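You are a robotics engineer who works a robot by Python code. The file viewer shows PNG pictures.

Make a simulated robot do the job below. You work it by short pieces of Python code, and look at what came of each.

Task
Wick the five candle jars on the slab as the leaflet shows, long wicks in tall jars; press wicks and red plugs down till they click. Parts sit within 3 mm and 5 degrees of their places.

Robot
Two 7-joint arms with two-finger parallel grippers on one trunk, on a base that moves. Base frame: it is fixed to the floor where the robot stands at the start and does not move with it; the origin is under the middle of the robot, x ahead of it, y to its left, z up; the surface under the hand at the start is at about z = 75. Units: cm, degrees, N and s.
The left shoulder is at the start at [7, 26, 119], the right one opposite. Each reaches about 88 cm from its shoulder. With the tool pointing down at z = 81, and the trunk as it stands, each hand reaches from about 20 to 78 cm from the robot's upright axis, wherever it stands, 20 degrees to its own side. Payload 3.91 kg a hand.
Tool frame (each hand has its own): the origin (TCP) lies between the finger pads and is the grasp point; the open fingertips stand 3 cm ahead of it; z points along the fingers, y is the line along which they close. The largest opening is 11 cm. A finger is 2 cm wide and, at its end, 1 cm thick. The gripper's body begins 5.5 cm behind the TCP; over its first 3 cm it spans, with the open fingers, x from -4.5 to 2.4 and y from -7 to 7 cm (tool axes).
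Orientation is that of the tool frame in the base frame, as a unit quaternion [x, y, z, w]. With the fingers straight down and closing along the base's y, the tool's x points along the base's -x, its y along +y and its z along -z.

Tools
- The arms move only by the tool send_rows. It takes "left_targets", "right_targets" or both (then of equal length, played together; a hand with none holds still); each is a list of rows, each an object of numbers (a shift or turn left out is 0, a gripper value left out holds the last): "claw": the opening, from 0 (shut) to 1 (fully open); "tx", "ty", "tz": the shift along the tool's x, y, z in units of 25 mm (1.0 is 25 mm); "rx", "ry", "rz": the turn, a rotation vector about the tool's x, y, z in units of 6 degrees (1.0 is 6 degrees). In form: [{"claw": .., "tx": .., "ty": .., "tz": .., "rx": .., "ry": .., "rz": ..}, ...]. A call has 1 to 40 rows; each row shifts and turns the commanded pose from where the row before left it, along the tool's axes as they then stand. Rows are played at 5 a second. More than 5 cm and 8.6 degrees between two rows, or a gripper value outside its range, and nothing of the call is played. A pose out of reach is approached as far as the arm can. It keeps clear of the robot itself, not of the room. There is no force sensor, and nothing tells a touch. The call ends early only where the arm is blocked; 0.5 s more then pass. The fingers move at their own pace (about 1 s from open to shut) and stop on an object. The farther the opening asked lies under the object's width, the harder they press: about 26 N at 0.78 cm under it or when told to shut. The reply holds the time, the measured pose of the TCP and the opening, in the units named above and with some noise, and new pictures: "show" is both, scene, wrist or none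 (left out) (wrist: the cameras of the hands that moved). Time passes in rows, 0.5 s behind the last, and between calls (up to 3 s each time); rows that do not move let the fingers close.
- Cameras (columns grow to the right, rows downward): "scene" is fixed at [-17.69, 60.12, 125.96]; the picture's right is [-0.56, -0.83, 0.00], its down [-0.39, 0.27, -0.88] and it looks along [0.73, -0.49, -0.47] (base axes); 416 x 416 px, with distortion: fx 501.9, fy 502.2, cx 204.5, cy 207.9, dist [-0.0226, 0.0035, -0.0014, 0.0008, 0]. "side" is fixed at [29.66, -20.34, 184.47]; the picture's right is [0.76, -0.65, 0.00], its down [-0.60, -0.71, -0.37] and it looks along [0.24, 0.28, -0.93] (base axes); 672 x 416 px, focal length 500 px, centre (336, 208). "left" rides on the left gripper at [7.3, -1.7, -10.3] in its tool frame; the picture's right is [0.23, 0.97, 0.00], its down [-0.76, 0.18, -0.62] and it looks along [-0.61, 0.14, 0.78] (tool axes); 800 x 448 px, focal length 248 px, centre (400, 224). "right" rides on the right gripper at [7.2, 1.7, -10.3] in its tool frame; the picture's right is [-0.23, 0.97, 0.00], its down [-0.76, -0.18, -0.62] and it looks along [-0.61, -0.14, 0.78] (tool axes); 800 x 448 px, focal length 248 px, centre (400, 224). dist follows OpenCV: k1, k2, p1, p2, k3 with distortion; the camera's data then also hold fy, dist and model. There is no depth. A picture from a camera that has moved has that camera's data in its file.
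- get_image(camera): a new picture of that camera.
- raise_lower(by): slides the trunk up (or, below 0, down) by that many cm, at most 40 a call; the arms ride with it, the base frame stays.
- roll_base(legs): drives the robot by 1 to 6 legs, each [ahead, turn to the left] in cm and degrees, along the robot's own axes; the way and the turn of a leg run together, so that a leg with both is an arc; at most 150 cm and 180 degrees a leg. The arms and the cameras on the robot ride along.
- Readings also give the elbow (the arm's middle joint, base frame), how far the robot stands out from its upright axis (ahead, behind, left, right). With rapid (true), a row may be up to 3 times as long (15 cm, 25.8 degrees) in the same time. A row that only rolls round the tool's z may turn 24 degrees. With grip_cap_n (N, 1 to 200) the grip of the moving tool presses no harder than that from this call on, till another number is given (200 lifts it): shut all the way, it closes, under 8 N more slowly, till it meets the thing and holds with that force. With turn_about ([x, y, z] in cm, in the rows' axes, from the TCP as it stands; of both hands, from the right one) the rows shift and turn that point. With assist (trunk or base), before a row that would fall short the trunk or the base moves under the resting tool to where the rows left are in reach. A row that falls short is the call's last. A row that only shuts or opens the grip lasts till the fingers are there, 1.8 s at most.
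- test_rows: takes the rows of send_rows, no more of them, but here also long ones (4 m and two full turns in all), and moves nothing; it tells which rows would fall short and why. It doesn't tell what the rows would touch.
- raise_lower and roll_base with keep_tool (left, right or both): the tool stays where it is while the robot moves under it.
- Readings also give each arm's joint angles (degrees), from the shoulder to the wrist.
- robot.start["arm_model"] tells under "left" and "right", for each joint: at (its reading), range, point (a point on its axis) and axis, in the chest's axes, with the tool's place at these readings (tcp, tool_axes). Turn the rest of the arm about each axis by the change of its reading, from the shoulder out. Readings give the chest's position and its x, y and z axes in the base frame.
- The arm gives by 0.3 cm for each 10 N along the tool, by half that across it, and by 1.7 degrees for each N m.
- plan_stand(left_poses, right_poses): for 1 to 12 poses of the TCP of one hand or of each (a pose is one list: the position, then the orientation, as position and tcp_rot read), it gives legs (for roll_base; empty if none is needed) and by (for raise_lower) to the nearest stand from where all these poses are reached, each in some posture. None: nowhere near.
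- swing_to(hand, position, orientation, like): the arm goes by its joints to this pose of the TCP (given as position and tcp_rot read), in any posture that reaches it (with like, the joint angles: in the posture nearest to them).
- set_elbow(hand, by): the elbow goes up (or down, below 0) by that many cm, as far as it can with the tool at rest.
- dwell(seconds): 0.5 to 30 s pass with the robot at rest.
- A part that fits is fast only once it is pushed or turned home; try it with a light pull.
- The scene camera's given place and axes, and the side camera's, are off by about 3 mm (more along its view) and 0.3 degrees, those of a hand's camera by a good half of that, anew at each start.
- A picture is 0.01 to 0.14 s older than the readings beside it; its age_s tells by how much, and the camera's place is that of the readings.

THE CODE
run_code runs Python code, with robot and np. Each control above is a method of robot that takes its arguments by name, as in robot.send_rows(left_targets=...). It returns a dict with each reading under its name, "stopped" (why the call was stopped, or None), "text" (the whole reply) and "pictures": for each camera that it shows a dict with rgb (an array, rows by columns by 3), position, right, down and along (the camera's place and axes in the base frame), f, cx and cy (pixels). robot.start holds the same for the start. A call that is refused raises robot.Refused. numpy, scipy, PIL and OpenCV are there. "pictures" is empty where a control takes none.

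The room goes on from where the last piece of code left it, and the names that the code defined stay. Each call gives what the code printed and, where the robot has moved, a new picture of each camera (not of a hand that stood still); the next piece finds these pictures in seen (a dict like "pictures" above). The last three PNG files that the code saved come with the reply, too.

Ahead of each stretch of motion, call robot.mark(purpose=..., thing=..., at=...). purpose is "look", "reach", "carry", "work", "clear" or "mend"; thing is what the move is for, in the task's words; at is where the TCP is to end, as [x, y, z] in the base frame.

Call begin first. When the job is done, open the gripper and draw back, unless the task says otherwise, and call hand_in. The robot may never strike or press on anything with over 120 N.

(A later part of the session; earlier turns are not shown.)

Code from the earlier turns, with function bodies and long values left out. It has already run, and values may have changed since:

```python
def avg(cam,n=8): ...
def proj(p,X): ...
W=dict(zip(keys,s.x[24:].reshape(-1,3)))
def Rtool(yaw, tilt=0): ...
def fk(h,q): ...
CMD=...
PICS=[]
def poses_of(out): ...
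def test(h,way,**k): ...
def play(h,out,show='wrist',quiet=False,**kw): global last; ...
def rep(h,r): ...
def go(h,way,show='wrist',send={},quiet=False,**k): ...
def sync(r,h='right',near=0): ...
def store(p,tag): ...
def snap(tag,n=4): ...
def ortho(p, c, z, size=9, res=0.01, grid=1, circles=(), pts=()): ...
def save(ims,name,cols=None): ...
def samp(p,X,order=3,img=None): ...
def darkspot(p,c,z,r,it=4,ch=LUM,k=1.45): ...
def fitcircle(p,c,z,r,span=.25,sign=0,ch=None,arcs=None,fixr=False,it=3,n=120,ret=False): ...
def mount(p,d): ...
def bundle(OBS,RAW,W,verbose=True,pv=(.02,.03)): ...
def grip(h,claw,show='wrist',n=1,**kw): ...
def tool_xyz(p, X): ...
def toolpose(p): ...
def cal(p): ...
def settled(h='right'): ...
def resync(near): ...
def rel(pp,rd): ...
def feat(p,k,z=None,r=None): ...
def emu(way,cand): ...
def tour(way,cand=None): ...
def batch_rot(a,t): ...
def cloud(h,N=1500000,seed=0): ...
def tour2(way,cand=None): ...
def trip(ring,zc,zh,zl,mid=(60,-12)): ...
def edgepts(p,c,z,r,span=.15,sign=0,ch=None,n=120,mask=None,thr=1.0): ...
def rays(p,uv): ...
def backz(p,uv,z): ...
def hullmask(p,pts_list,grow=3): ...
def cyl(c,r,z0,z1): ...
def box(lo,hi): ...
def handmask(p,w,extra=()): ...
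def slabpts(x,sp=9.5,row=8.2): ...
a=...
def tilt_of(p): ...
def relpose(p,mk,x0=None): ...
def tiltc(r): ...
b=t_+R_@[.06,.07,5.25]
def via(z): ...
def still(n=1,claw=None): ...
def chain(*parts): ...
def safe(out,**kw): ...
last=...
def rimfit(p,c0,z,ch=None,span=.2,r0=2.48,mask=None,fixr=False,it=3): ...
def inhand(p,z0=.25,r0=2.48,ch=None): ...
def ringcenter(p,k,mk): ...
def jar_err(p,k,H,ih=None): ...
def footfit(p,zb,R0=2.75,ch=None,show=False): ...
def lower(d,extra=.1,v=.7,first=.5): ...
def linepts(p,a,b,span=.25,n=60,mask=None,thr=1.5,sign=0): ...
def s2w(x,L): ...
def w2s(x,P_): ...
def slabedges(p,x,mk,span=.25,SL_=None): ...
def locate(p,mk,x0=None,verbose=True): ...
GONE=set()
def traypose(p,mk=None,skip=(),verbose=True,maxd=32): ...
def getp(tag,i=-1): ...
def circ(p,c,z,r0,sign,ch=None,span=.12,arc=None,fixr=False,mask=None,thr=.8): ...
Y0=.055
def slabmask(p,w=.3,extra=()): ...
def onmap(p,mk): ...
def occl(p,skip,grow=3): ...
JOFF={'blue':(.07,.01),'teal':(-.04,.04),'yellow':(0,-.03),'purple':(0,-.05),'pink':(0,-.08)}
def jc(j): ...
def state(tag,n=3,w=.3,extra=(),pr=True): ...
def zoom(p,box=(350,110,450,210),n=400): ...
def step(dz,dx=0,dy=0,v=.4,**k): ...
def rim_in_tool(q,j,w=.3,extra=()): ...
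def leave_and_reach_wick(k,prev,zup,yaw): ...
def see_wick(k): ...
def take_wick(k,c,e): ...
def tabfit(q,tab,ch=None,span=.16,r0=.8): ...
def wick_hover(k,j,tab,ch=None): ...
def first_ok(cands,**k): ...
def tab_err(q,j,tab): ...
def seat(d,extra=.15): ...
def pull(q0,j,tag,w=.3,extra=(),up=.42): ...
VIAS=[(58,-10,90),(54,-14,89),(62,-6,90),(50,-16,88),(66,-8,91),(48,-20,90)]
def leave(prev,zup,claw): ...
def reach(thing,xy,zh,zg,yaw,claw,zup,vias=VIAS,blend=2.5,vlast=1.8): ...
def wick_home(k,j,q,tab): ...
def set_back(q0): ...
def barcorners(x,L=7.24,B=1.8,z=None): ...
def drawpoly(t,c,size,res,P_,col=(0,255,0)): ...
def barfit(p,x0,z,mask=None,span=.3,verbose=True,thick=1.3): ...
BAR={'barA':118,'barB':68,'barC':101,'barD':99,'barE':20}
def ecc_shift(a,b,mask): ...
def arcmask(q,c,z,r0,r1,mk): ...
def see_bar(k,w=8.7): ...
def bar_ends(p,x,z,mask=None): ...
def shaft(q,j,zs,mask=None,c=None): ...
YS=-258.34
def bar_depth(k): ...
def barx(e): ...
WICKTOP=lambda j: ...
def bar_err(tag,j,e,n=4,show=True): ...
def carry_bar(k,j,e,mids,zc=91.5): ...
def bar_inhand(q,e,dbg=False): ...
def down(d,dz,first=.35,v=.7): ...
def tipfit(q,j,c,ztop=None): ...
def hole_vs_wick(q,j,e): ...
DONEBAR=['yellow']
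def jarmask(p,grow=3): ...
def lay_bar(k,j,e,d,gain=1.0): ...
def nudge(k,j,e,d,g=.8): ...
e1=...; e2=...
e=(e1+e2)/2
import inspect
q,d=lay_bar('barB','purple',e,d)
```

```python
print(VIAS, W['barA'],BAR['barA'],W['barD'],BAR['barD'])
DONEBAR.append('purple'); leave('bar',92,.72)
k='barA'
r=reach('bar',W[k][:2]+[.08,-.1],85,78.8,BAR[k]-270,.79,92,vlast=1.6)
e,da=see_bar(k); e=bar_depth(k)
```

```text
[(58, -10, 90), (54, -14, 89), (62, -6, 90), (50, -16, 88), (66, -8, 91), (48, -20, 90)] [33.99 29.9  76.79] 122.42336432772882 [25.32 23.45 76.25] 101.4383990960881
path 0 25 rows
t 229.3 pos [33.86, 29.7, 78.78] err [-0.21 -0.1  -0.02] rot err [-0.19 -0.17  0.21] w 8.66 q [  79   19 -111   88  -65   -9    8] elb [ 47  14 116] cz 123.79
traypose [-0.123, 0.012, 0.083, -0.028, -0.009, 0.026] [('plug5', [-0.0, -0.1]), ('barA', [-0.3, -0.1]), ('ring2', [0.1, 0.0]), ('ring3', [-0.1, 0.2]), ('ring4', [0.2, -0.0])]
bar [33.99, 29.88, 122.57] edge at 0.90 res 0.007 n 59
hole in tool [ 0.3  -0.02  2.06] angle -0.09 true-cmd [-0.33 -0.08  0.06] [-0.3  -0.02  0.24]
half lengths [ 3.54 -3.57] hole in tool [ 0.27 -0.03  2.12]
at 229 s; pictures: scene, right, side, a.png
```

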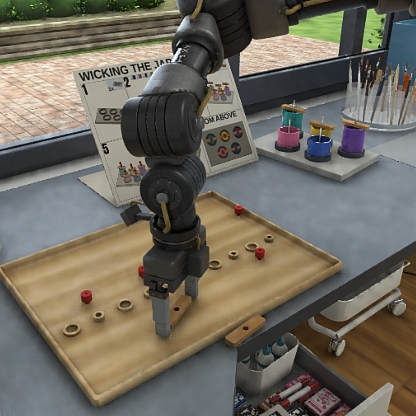

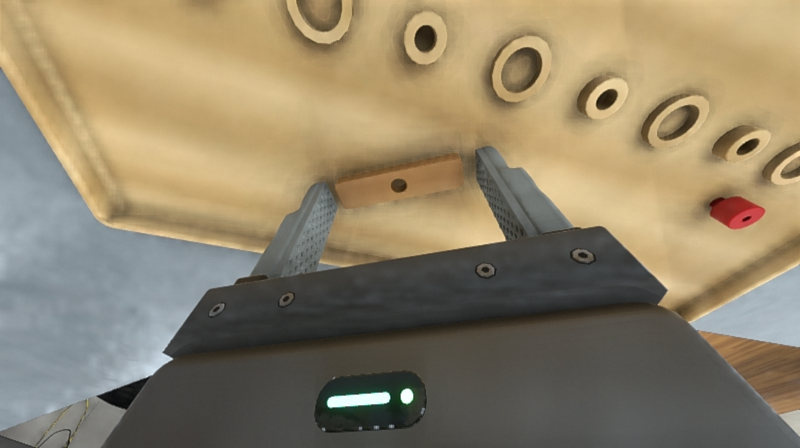

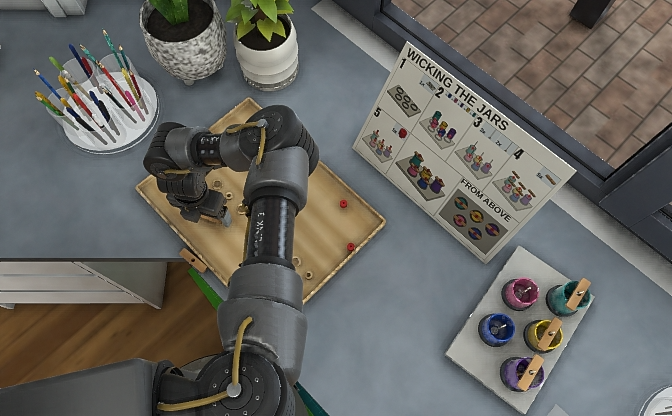

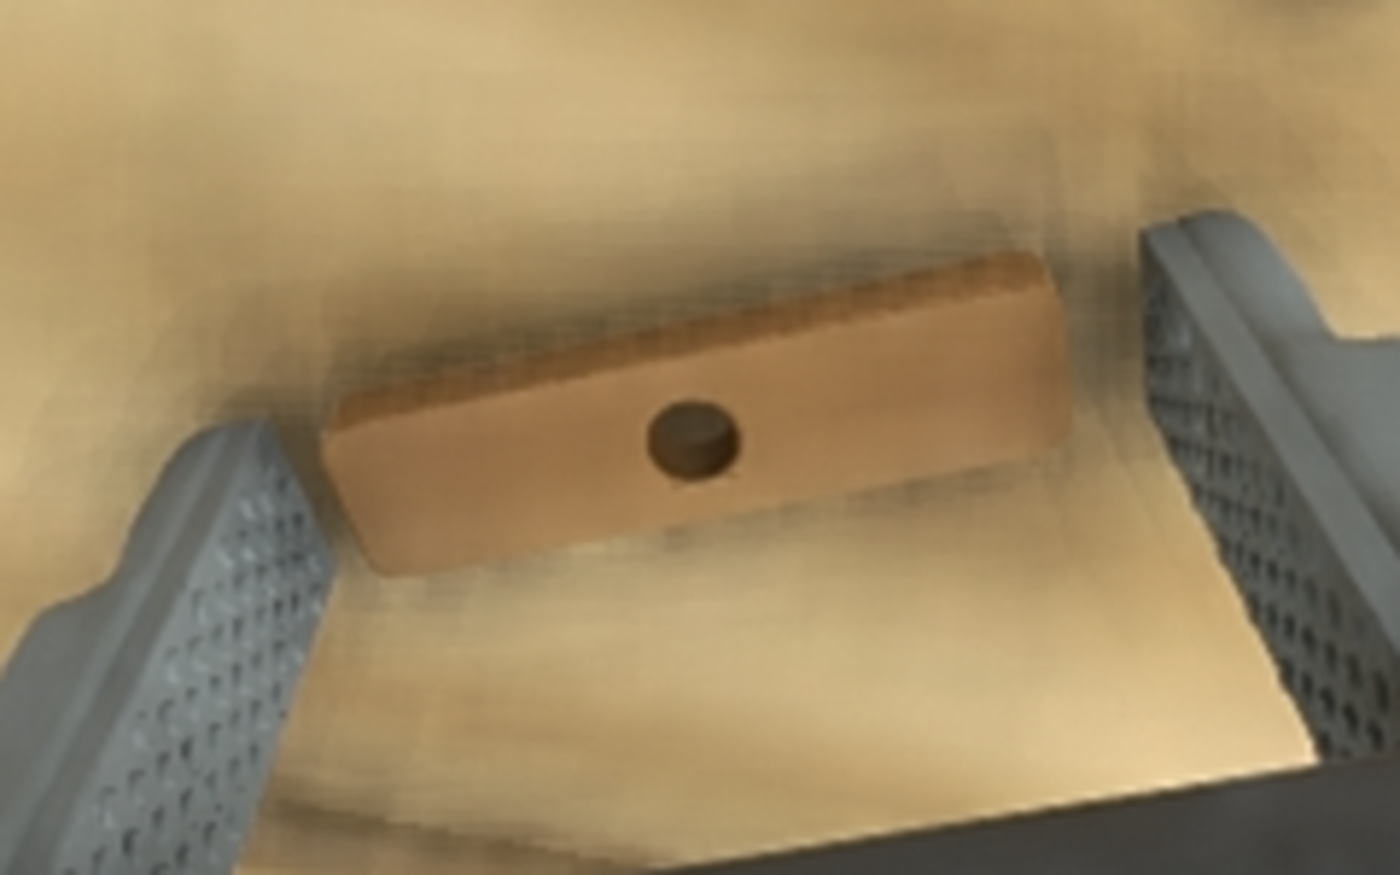

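```python
r=carry_bar('barA','pink',e,[[(56,-10,88.5)],[(54,-14,88.5)],[(58,-10,90)],[(50,-16,88)]],zc=90)
q,d=bar_err('barA_hover','pink',e)
```

```text
t 230.4 pos [33.85, 29.68, 78.76] err [-0.22 -0.12 -0.04] rot err [-0.19 -0.17  0.21] w 7.11 q [  79   19 -111   88  -65   -9    8] elb [ 47  14 116] cz 123.79
path 0 22 rows
t 235.2 pos [74.33, -28.56, 88.29] err [0.13 0.04 0.05] rot err [ 0.11 -0.23  0.11] w 7.11 q [  81  102 -106   72  -66    9   22] elb [ 53 -35 124] cz 123.6
  cmd z 88.24 true [ 74.26 -28.36  88.31] true-cmd [0.05 0.24 0.07] read-cmd [0.13 0.04 0.05] tilt [ 0.17 -0.21  0.13] w 7.11 (-0.0001, 0.0002)
  hole in tool [0.2  0.04 2.12] bar dir 11.57 rim-map [ 0.02 -0.01] (0.015, 63) shaft 0.028 18 -> jar - bar [-0.07 -0.33 -3.37]
at 235 s; pictures: scene, right, side, a.png
```

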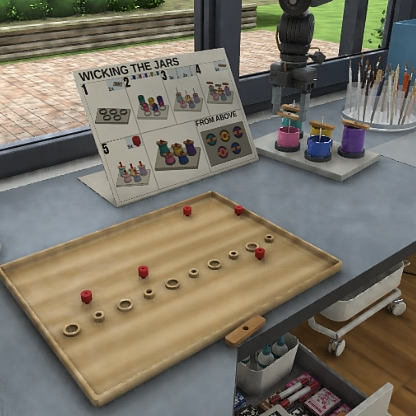

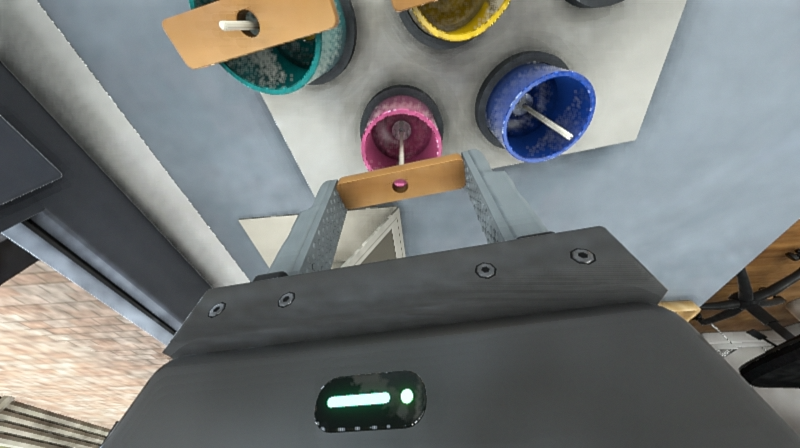

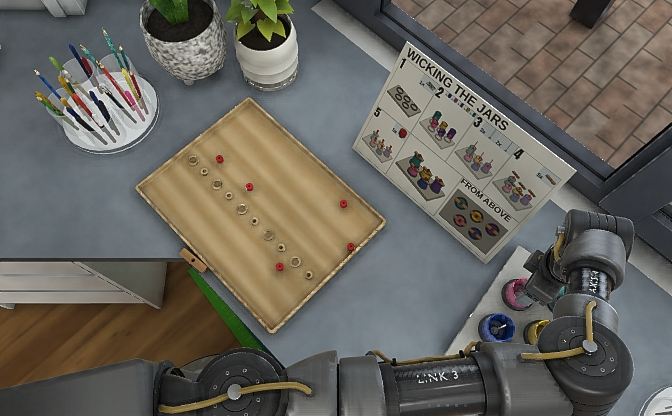

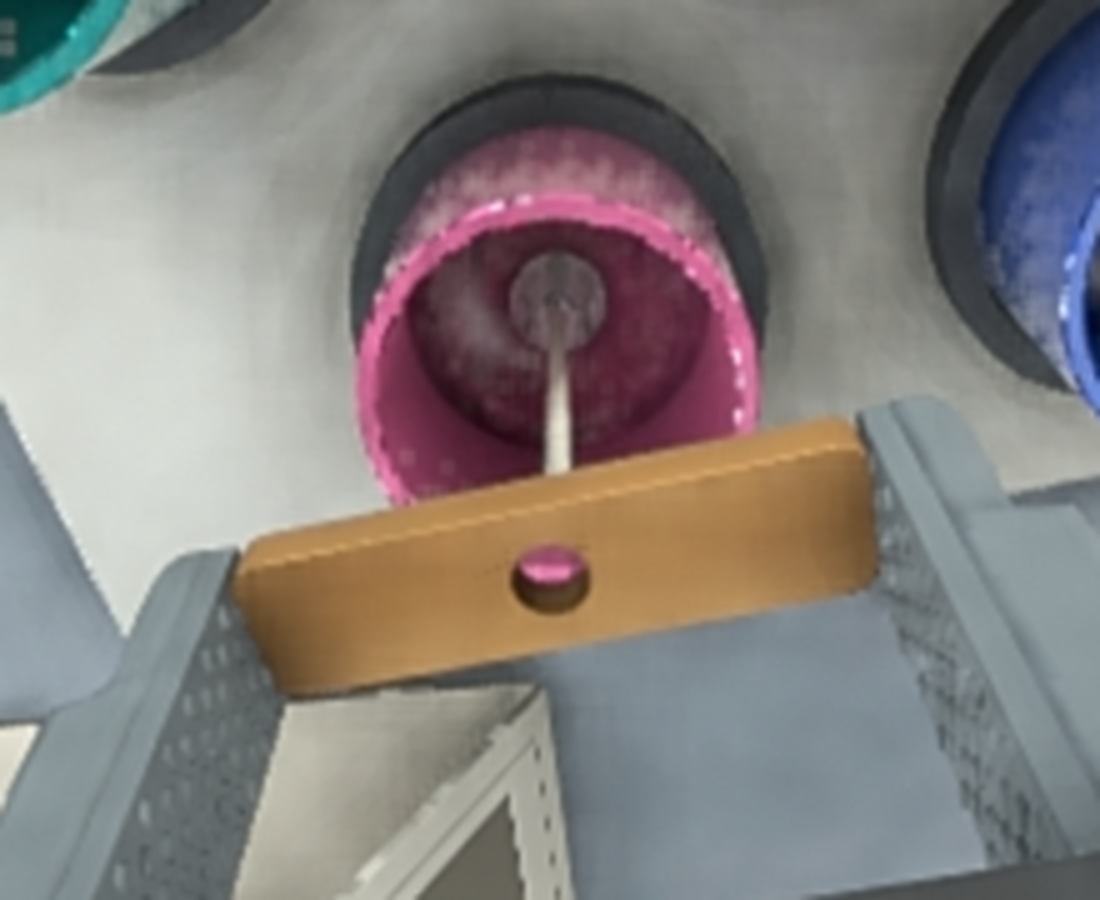

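```python
q,d=lay_bar('barA','pink',e,d,gain=.85)
print(d)
```

```text
  cmd z 85.42 true [ 74.1  -28.73  85.55] true-cmd [-0.04  0.16  0.13] read-cmd [ 0.01 -0.09  0.1 ] tilt [ 0.17 -0.17  0.15] w 7.11 (-0.0001, 0.0002)
  tip - hole [0.12 0.07] rim - hole [0.15 0.07] dz -0.61 dir 11.33 jar off ring [ 0.03 -0.13]
  cmd z 84.71 true [ 74.14 -28.72  84.88] true-cmd [-0.14  0.09  0.17] read-cmd [-0.1  -0.07  0.08] tilt [ 0.24 -0.37  0.18] w 7.11 (0.0, -0.0001)
  tip - hole [0.04 0.05] rim - hole [0.05 0.05] dz 0.06 dir 11.51 jar off ring [-0.02 -0.13]
[0.04 0.05 0.06]
at 238 s; pictures: scene, right, side, a.png
```

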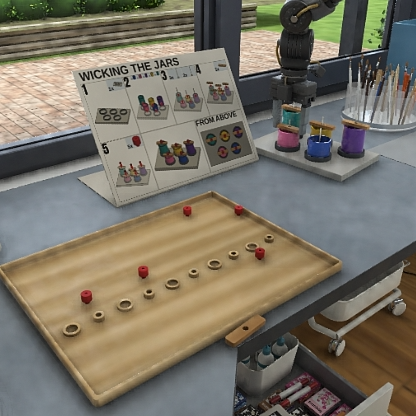

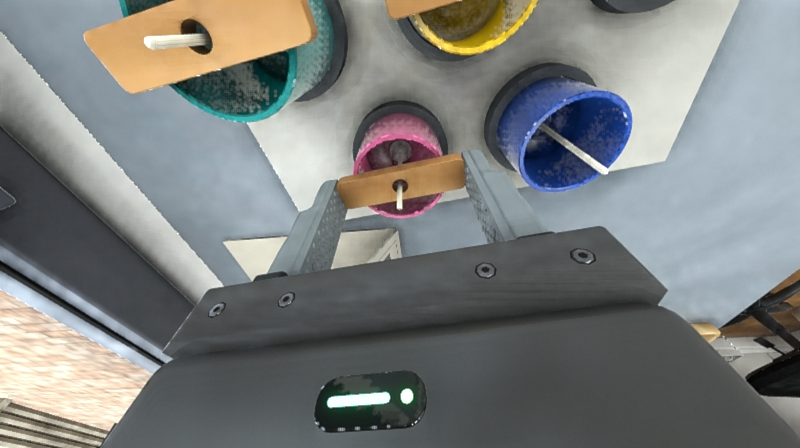

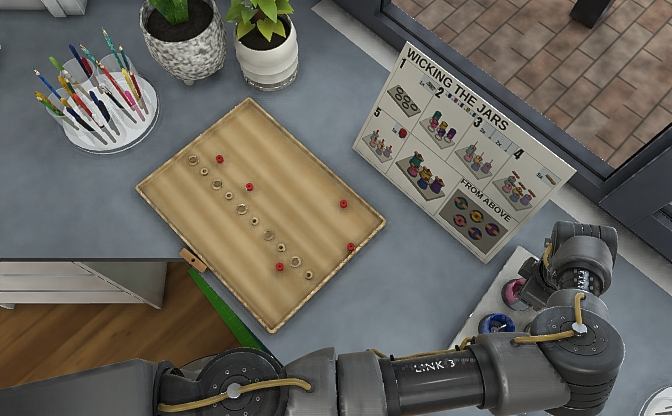

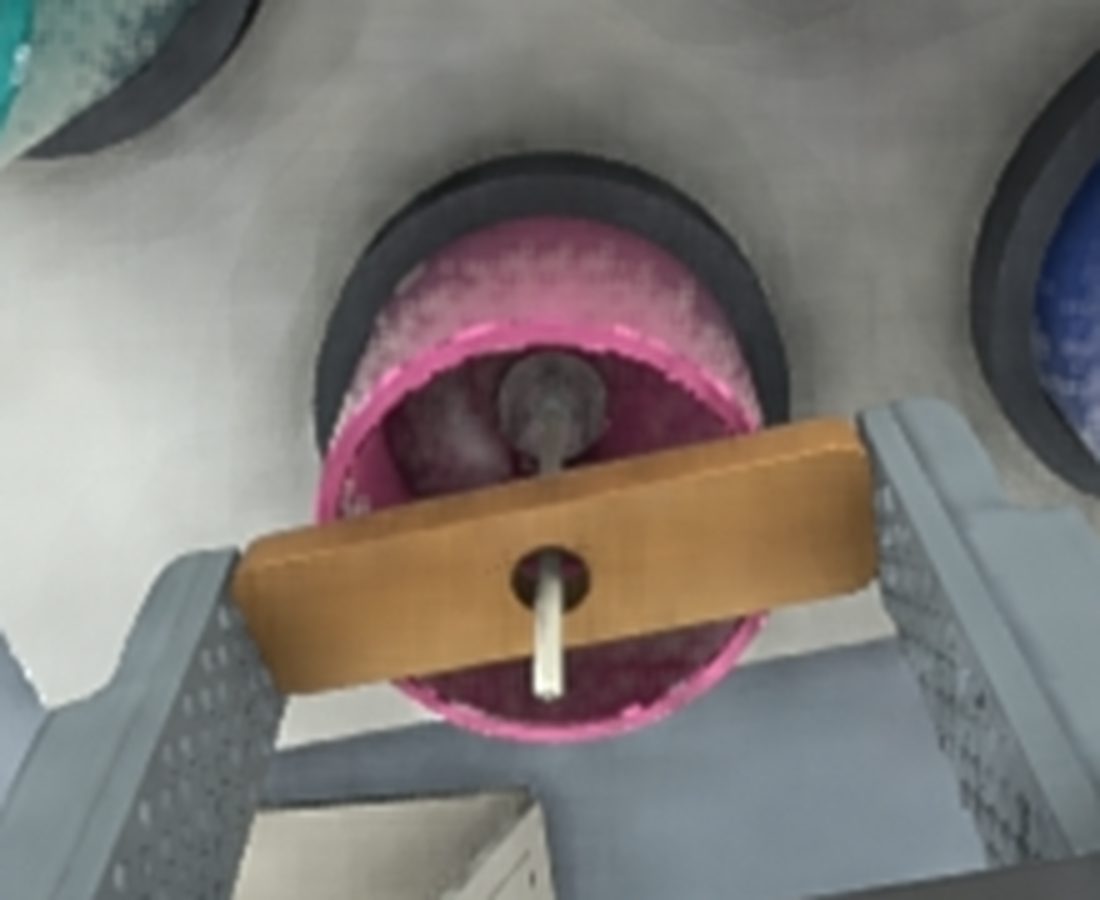

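```python
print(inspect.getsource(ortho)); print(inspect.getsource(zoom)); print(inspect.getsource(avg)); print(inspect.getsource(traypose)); print(list(PICS.keys()))
a=avg('scene',6); b=avg('side',6)
save([zoom(a,(195,285,295,385),800),zoom(b,(150,215,240,305),800)],'a.png')
```

```text
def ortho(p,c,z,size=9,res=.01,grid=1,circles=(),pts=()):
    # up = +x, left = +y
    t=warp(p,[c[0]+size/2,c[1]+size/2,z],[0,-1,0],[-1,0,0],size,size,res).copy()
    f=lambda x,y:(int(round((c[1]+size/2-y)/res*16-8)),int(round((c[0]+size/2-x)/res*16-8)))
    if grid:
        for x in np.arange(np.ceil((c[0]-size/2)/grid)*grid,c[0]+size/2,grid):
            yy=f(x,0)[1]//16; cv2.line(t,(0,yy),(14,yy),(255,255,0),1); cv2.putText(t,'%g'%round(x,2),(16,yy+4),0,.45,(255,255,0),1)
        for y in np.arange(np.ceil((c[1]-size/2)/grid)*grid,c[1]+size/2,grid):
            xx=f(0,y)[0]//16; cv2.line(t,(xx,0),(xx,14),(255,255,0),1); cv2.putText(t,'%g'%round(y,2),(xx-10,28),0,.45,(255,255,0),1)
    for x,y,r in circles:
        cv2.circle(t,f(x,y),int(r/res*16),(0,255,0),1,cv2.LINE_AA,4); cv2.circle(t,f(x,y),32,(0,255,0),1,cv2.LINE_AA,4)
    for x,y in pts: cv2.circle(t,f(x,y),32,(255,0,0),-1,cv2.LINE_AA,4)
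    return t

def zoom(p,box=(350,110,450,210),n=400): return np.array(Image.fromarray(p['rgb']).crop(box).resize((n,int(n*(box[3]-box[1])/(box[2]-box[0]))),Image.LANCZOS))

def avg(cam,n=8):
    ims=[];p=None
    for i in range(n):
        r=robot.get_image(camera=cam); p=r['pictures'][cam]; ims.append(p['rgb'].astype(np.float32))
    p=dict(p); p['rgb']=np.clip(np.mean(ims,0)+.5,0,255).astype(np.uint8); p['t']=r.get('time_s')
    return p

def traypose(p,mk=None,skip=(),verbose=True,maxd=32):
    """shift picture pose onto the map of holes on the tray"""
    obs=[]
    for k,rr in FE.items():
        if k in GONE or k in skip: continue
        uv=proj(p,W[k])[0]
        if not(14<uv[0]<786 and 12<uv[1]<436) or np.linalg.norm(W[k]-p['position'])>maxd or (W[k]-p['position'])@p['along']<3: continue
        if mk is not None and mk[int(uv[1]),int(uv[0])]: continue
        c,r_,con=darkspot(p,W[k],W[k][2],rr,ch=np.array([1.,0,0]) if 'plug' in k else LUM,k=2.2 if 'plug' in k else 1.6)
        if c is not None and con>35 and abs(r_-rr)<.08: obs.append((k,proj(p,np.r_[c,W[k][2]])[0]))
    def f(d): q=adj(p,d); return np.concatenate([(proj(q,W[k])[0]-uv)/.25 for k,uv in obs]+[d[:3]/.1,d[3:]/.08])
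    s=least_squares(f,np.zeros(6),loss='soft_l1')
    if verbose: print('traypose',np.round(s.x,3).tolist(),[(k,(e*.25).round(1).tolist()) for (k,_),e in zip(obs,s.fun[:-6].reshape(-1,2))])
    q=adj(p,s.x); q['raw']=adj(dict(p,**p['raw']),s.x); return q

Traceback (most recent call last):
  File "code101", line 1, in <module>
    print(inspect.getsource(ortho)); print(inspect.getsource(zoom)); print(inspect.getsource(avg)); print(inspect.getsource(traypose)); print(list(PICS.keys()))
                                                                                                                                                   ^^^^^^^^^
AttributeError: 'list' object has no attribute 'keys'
at 238 s; pictures: none, as the robot has not moved
```

```python
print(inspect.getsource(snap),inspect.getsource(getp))
print([ (x[0] if isinstance(x,tuple) else x.get('tag')) for x in PICS])
a=avg('scene',6); b=avg('side',6)
save([zoom(a,(195,285,295,385),800),zoom(b,(150,215,240,305),800)],'a.png')
good=[]
for x in PICS:
    try:
        p=cal(x if isinstance(x,dict) else x[1])
    except Exception as ex: continue
    uv=proj(p,W['barD'])[0]; dd=np.linalg.norm(W['barD']-p['position'])
    if 20<uv[0]<780 and 10<uv[1]<260 and (W['barD']-p['position'])@p['along']>3: good.append((round(dd,1),x.get('tag') if isinstance(x,dict) else x[0],uv.round(),p['position'].round(1)))
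for g in sorted(good,key=lambda g:g[0])[:12]: print(g)
```

```text
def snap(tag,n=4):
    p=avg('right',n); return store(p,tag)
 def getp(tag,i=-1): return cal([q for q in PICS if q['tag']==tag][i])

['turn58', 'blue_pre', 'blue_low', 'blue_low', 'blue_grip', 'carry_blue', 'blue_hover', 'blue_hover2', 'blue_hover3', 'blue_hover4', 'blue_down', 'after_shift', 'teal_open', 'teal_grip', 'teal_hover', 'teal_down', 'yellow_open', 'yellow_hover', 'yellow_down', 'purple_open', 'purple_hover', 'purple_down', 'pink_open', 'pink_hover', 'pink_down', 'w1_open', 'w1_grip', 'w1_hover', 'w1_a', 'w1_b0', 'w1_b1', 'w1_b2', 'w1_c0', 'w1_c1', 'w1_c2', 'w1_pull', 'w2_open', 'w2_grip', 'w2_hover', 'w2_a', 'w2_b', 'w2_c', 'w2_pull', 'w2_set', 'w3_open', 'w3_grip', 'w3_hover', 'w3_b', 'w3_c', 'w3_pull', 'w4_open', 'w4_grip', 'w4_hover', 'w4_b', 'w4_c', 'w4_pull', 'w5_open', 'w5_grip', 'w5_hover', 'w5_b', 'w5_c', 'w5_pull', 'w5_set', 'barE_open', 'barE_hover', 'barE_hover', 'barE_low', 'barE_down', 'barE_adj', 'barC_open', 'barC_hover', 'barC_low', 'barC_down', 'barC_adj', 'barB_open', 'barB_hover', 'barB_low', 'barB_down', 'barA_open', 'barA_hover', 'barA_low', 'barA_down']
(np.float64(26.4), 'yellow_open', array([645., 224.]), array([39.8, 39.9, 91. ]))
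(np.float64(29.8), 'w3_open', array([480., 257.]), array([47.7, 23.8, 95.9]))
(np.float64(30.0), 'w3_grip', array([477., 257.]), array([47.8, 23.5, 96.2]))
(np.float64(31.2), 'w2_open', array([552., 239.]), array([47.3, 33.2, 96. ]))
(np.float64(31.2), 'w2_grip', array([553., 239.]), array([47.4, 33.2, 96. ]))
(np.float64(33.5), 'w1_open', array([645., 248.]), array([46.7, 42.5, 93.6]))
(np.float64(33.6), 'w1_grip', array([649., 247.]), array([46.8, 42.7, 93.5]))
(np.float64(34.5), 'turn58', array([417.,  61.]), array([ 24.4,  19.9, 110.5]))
at 238 s; pictures: a.png
```

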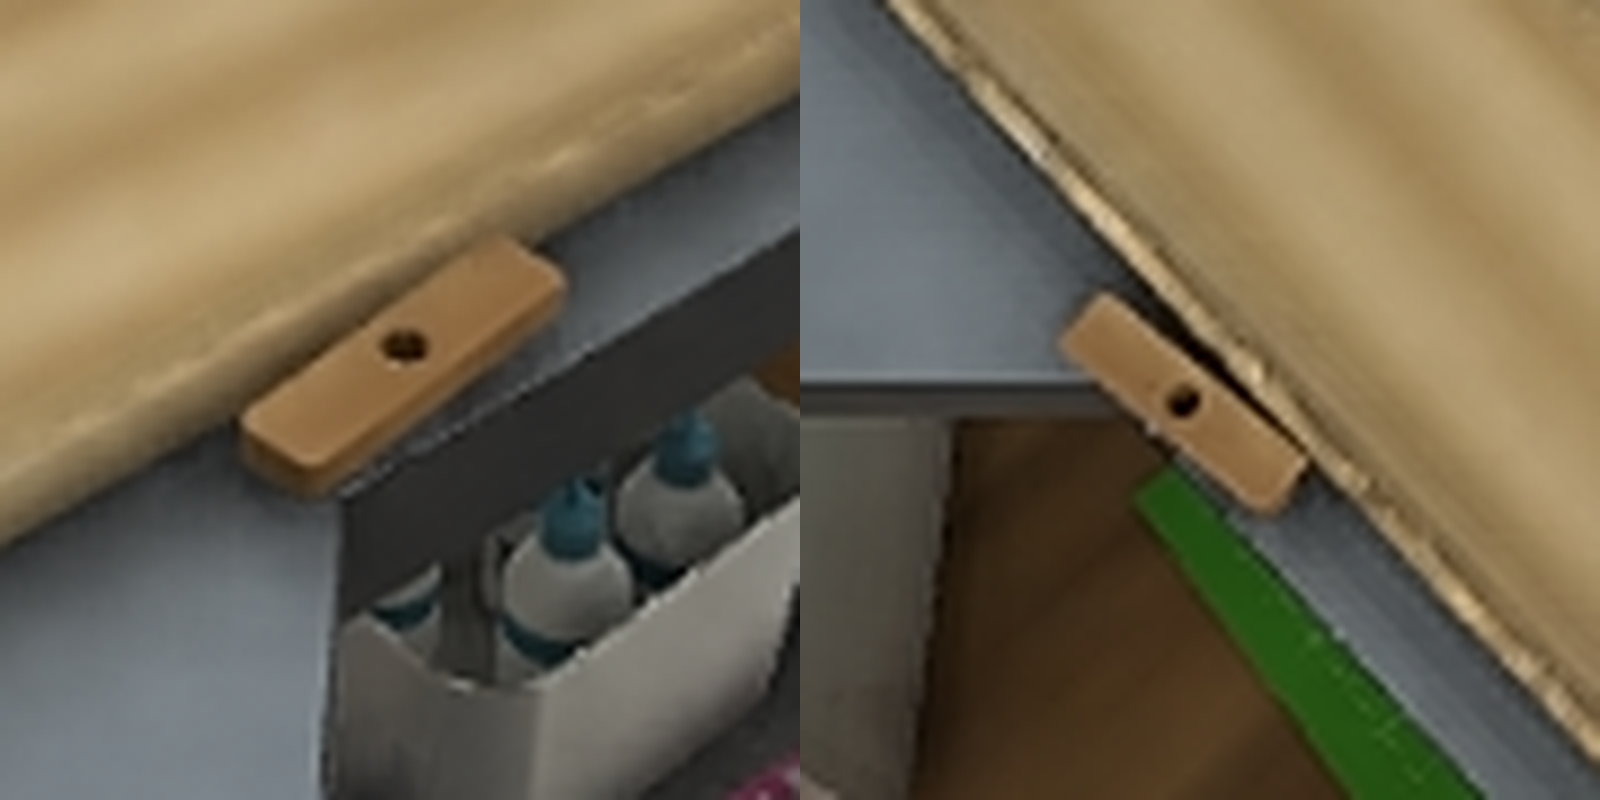

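```python
def rect(c,ang,l,w):
    a=np.radians(ang); u=np.array([np.cos(a),np.sin(a)]); n=np.array([-u[1],u[0]])
    return [np.array(c[:2])+u*sl*l/2+n*sw*w/2 for sl,sw in((1,1),(1,-1),(-1,-1),(-1,1))]
ims=[]
for tag in ['turn58','yellow_open']:
    p=getp(tag); c,r_,con=darkspot(p,W['barD'],76.25,.42); print(tag,c,r_,con)
    ims.append(ortho(p,W['barD'],76.25,size=14,res=.018,pts=rect(W['barD'],BAR['barD'],7.2,1.8)+[W['barD'][:2]]))
save(ims,'a.png')
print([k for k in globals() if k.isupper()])
```

```text
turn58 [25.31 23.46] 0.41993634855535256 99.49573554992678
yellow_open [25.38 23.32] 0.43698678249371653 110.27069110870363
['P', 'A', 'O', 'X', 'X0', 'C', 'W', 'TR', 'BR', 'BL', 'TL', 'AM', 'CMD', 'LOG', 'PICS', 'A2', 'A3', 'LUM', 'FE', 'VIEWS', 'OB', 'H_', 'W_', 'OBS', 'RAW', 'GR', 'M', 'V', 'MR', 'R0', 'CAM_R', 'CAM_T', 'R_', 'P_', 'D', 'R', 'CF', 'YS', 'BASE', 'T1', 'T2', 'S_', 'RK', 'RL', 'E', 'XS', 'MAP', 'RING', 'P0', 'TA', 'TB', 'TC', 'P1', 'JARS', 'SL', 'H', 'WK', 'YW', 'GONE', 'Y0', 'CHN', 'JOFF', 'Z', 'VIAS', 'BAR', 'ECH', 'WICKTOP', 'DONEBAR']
at 238 s; pictures: a.png
```

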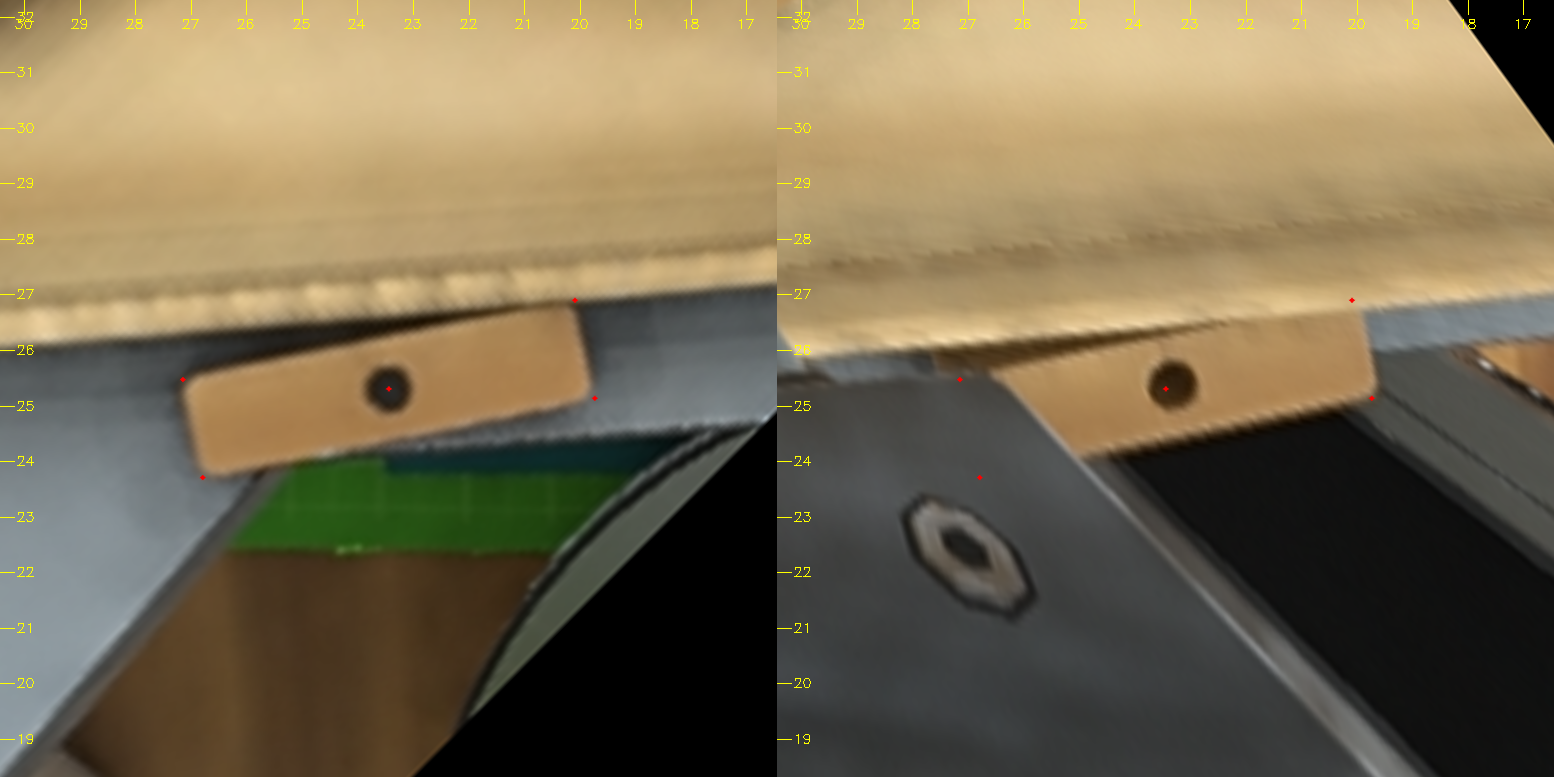

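```python
DONEBAR.append('pink'); leave('bar',90,.72)
k='barD'; yw=BAR[k]-270; tx=Rtool(yw).apply([1,0,0])[:2]; print(tx)
xy=W[k][:2]-tx*.6+[.25,-.02]
r=reach('bar',xy,85,80.3,yw,.77,90,vias=[(56,-10,89),(54,-14,89),(58,-10,90),(50,-16,88)],vlast=1.6)
e,da=see_bar(k,8.5)
```

```text
[0.98 0.2 ]
path 0 23 rows
t 243.6 pos [24.89, 23.33, 80.16] err [-0.09  0.02 -0.14] rot err [ 0.02 -0.23  0.04] w 8.43 q [  81   14 -116  108  -66  -17   54] elb [ 45  16 116] cz 123.98
traypose [-0.064, 0.002, 0.027, 0.0, 0.011, 0.0] [('barD', [-0.0, 0.0])]
bar [25.32, 23.45, 101.5] edge at 0.91 res 0.006 n 60
hole in tool [0.51 0.01 3.97] angle -0.00 true-cmd [-0.17  0.05 -0.08] [-0.04 -0.1   0.07]
at 244 s; pictures: scene, right, side, a.png
```

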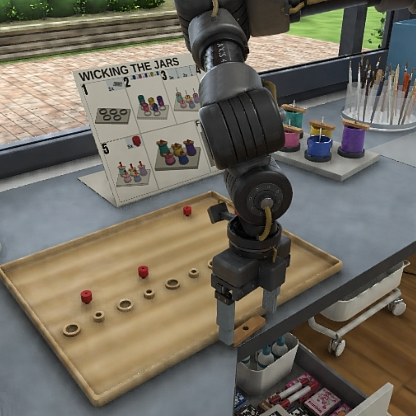

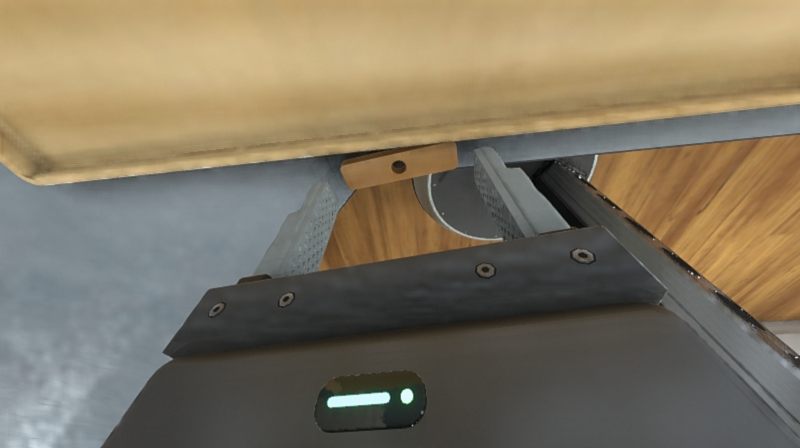

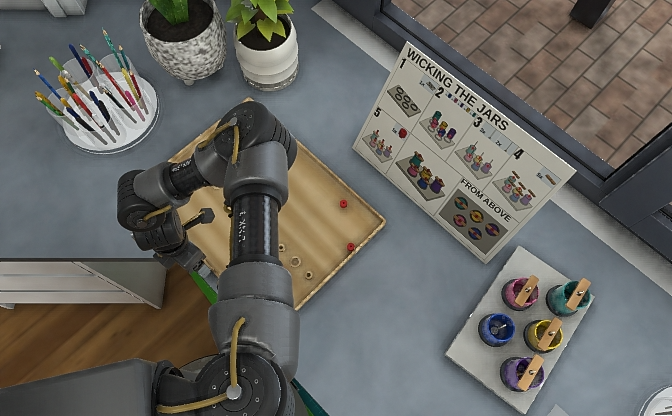

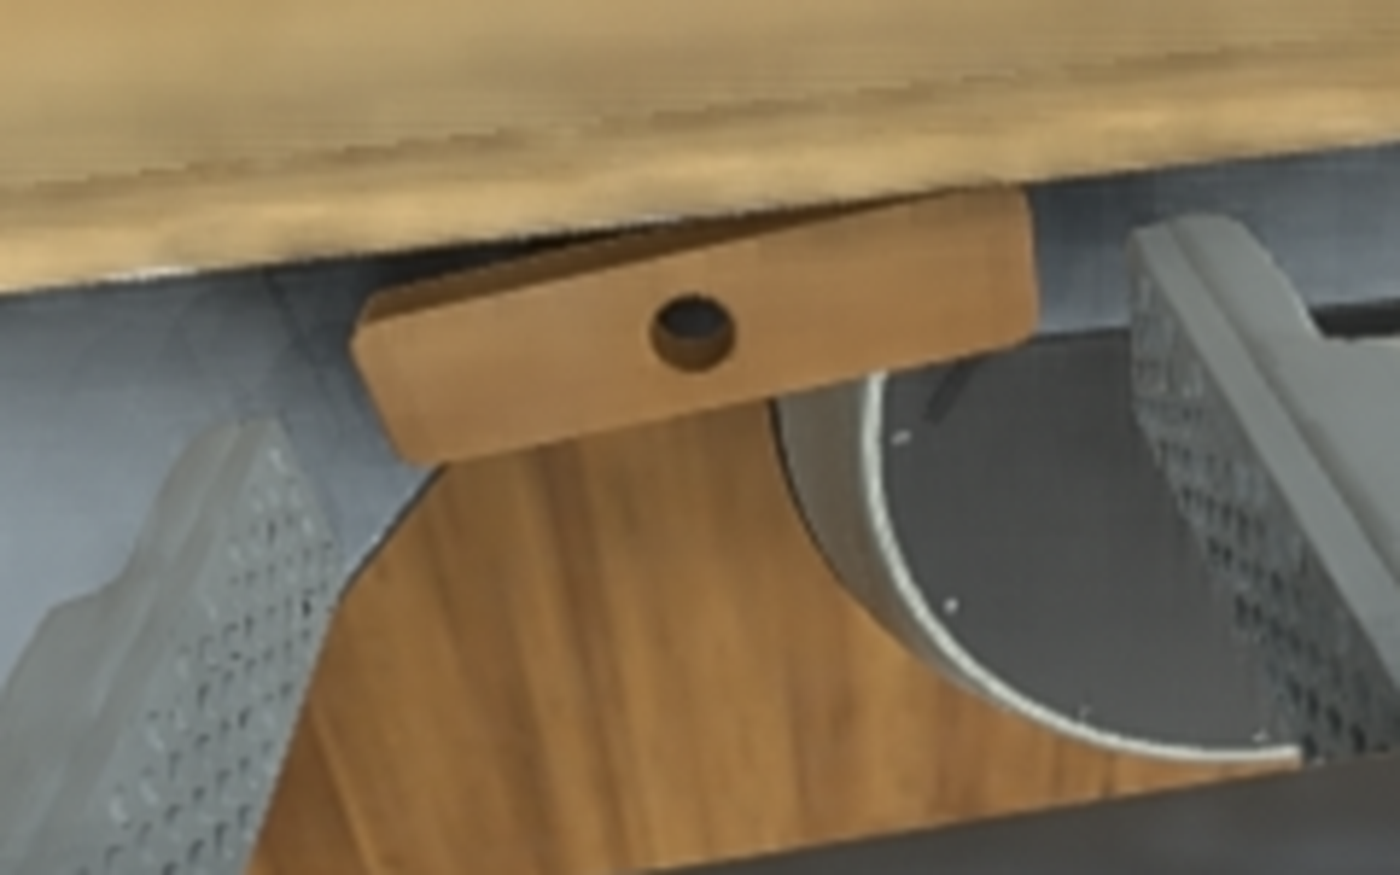

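```python
P0=CMD['right']['p']; robot.mark(purpose='reach',thing='bar',at=[P0[0]-.12,P0[1],78.4])
r=down(-tx*.12,-1.9)
e,da=see_bar(k,8.5); e=bar_depth(k); print(last['right_position'],last['stopped'])
```

```text
traypose [-0.124, -0.048, 0.045, -0.006, 0.014, 0.004] [('barD', [0.0, 0.0])]
bar [25.32, 23.45, 101.56] edge at 0.91 res 0.005 n 60
hole in tool [ 0.57 -0.02  2.13] angle 0.06 true-cmd [-0.09  0.03 -0.02] [-0.05 -0.06  0.06]
half lengths [ 3.6  -3.58] hole in tool [ 0.58 -0.02  2.11]
[24.86, 23.23, 78.4] None
at 245 s; pictures: scene, right, side, a.png
```

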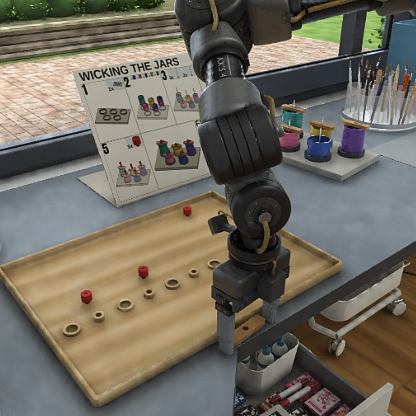

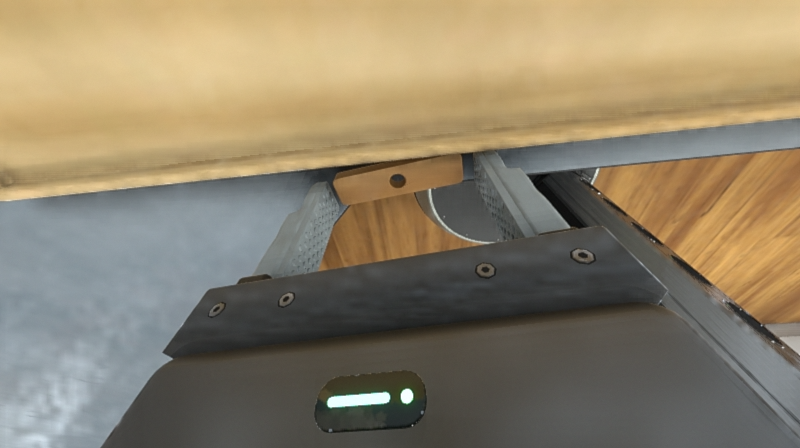

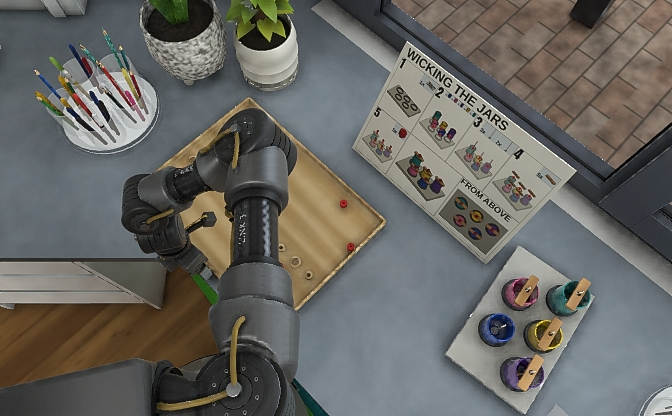

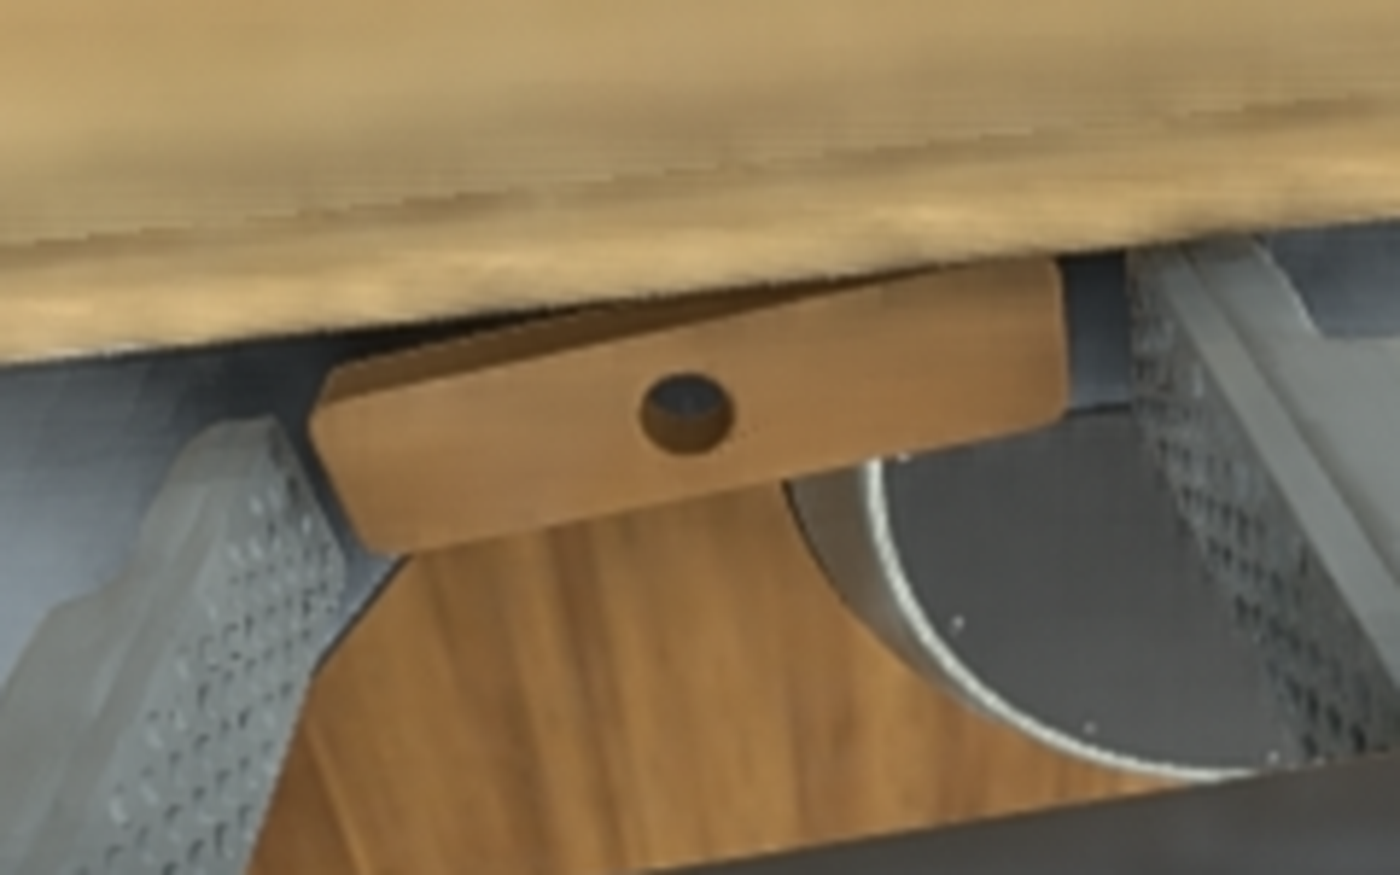

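```python
r=safe(still(1,0.),show='none'); p=cal(snap('barD_grip',4)); print(bar_inhand(p,e)); save([zoom(p,(280,110,520,260),1400)],'a.png')
```

```text
t 245.8 pos [24.85, 23.26, 78.4] err [-0.01 -0.03  0.  ] rot err [ 0.03 -0.34 -0.07] w 7.08 q [  79   13 -116  105  -65  -18   52] elb [ 44  16 115] cz 123.98
(array([0.57, 0.02, 2.11]), np.float64(-0.10429263341080741), array([ 25.45,  23.5 , -78.62]))
at 246 s; pictures: scene, right, side, a.png
```

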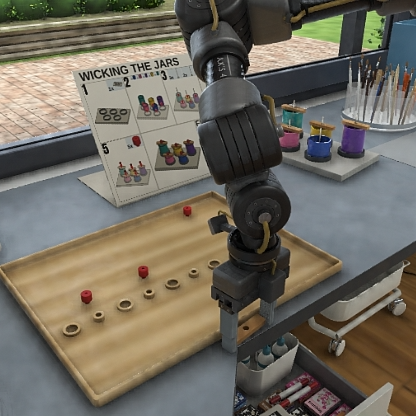

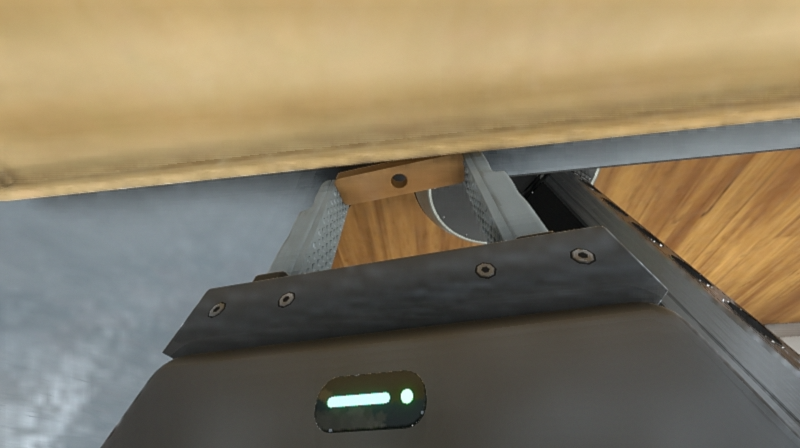

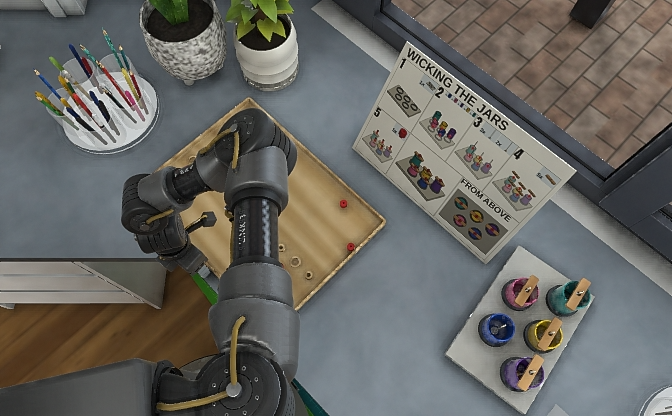

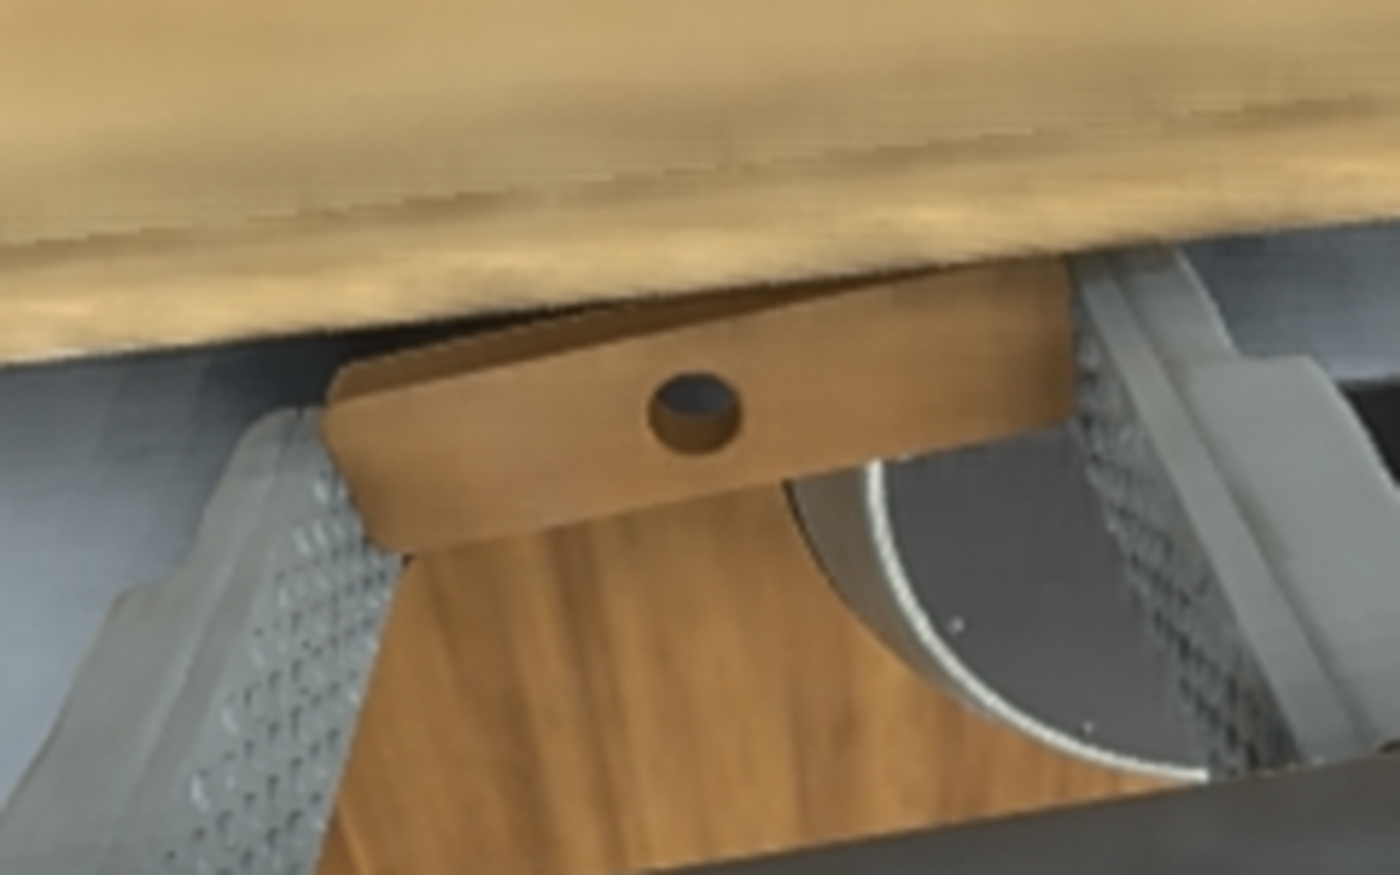

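```python
k='barD'; j='blue'; GONE.add(k); e=np.array([.57,.02,2.11])
P1=CMD['right']['p'].copy(); y0=CMD['right']['yaw']; x_,y_=jc(j)-Rtool(YS).apply([e[0],Y0,0])[:2]+[-.03,-.1]; zh=WICKTOP(j)+e[2]+.8+.55
robot.mark(purpose='carry',thing='bar',at=[x_,y_,zh-3.3]); c=[]
for ms in [[(52,-12,88)],[(54,-14,88.5)],[(56,-10,88.5)],[(58,-10,90)],[(50,-16,88)]]:
    pts=[np.r_[P1[:2]-tx*.9,P1[2]+5.5]]+[np.array(m,float) for m in ms]+[np.array([x_,y_,90.2])]
    s=np.r_[0,np.cumsum([np.linalg.norm((a-b)[:2]) for a,b in zip(pts[:-1],pts[1:])])]
    c.append([(a,y0+(YS-y0)*si/s[-1],0,2.0 if i==0 else 4.2) for i,(a,si) in enumerate(zip(pts,s))]+[((x_,y_,zh),YS,0,1.5)])
r=play('right',first_ok(c,blend=2))
q,d=bar_err('barD_hover',j,e)
```

```text
path 0 22 rows
t 250.7 pos [64.75, -30.09, 88.54] err [-0.04  0.13  0.31] rot err [-0.06 -0.25  0.2 ] w 7.08 q [  82  116 -106   98  -66    0   32] elb [ 47 -43 125] cz 123.46
  cmd z 88.23 true [ 64.66 -30.01  88.51] true-cmd [-0.13  0.21  0.28] read-cmd [-0.04  0.13  0.31] tilt [ 0.08 -0.14  0.2 ] w 7.08 (-0.0001, -0.0001)
  hole in tool [0.57 0.02 2.11] bar dir 12.08 rim-map [-0.02 -0.04] (0.016, 63) shaft 0.002 20 -> jar - bar [ 0.1  -0.15 -3.58]
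at 251 s; pictures: scene, right, side, a.png
```

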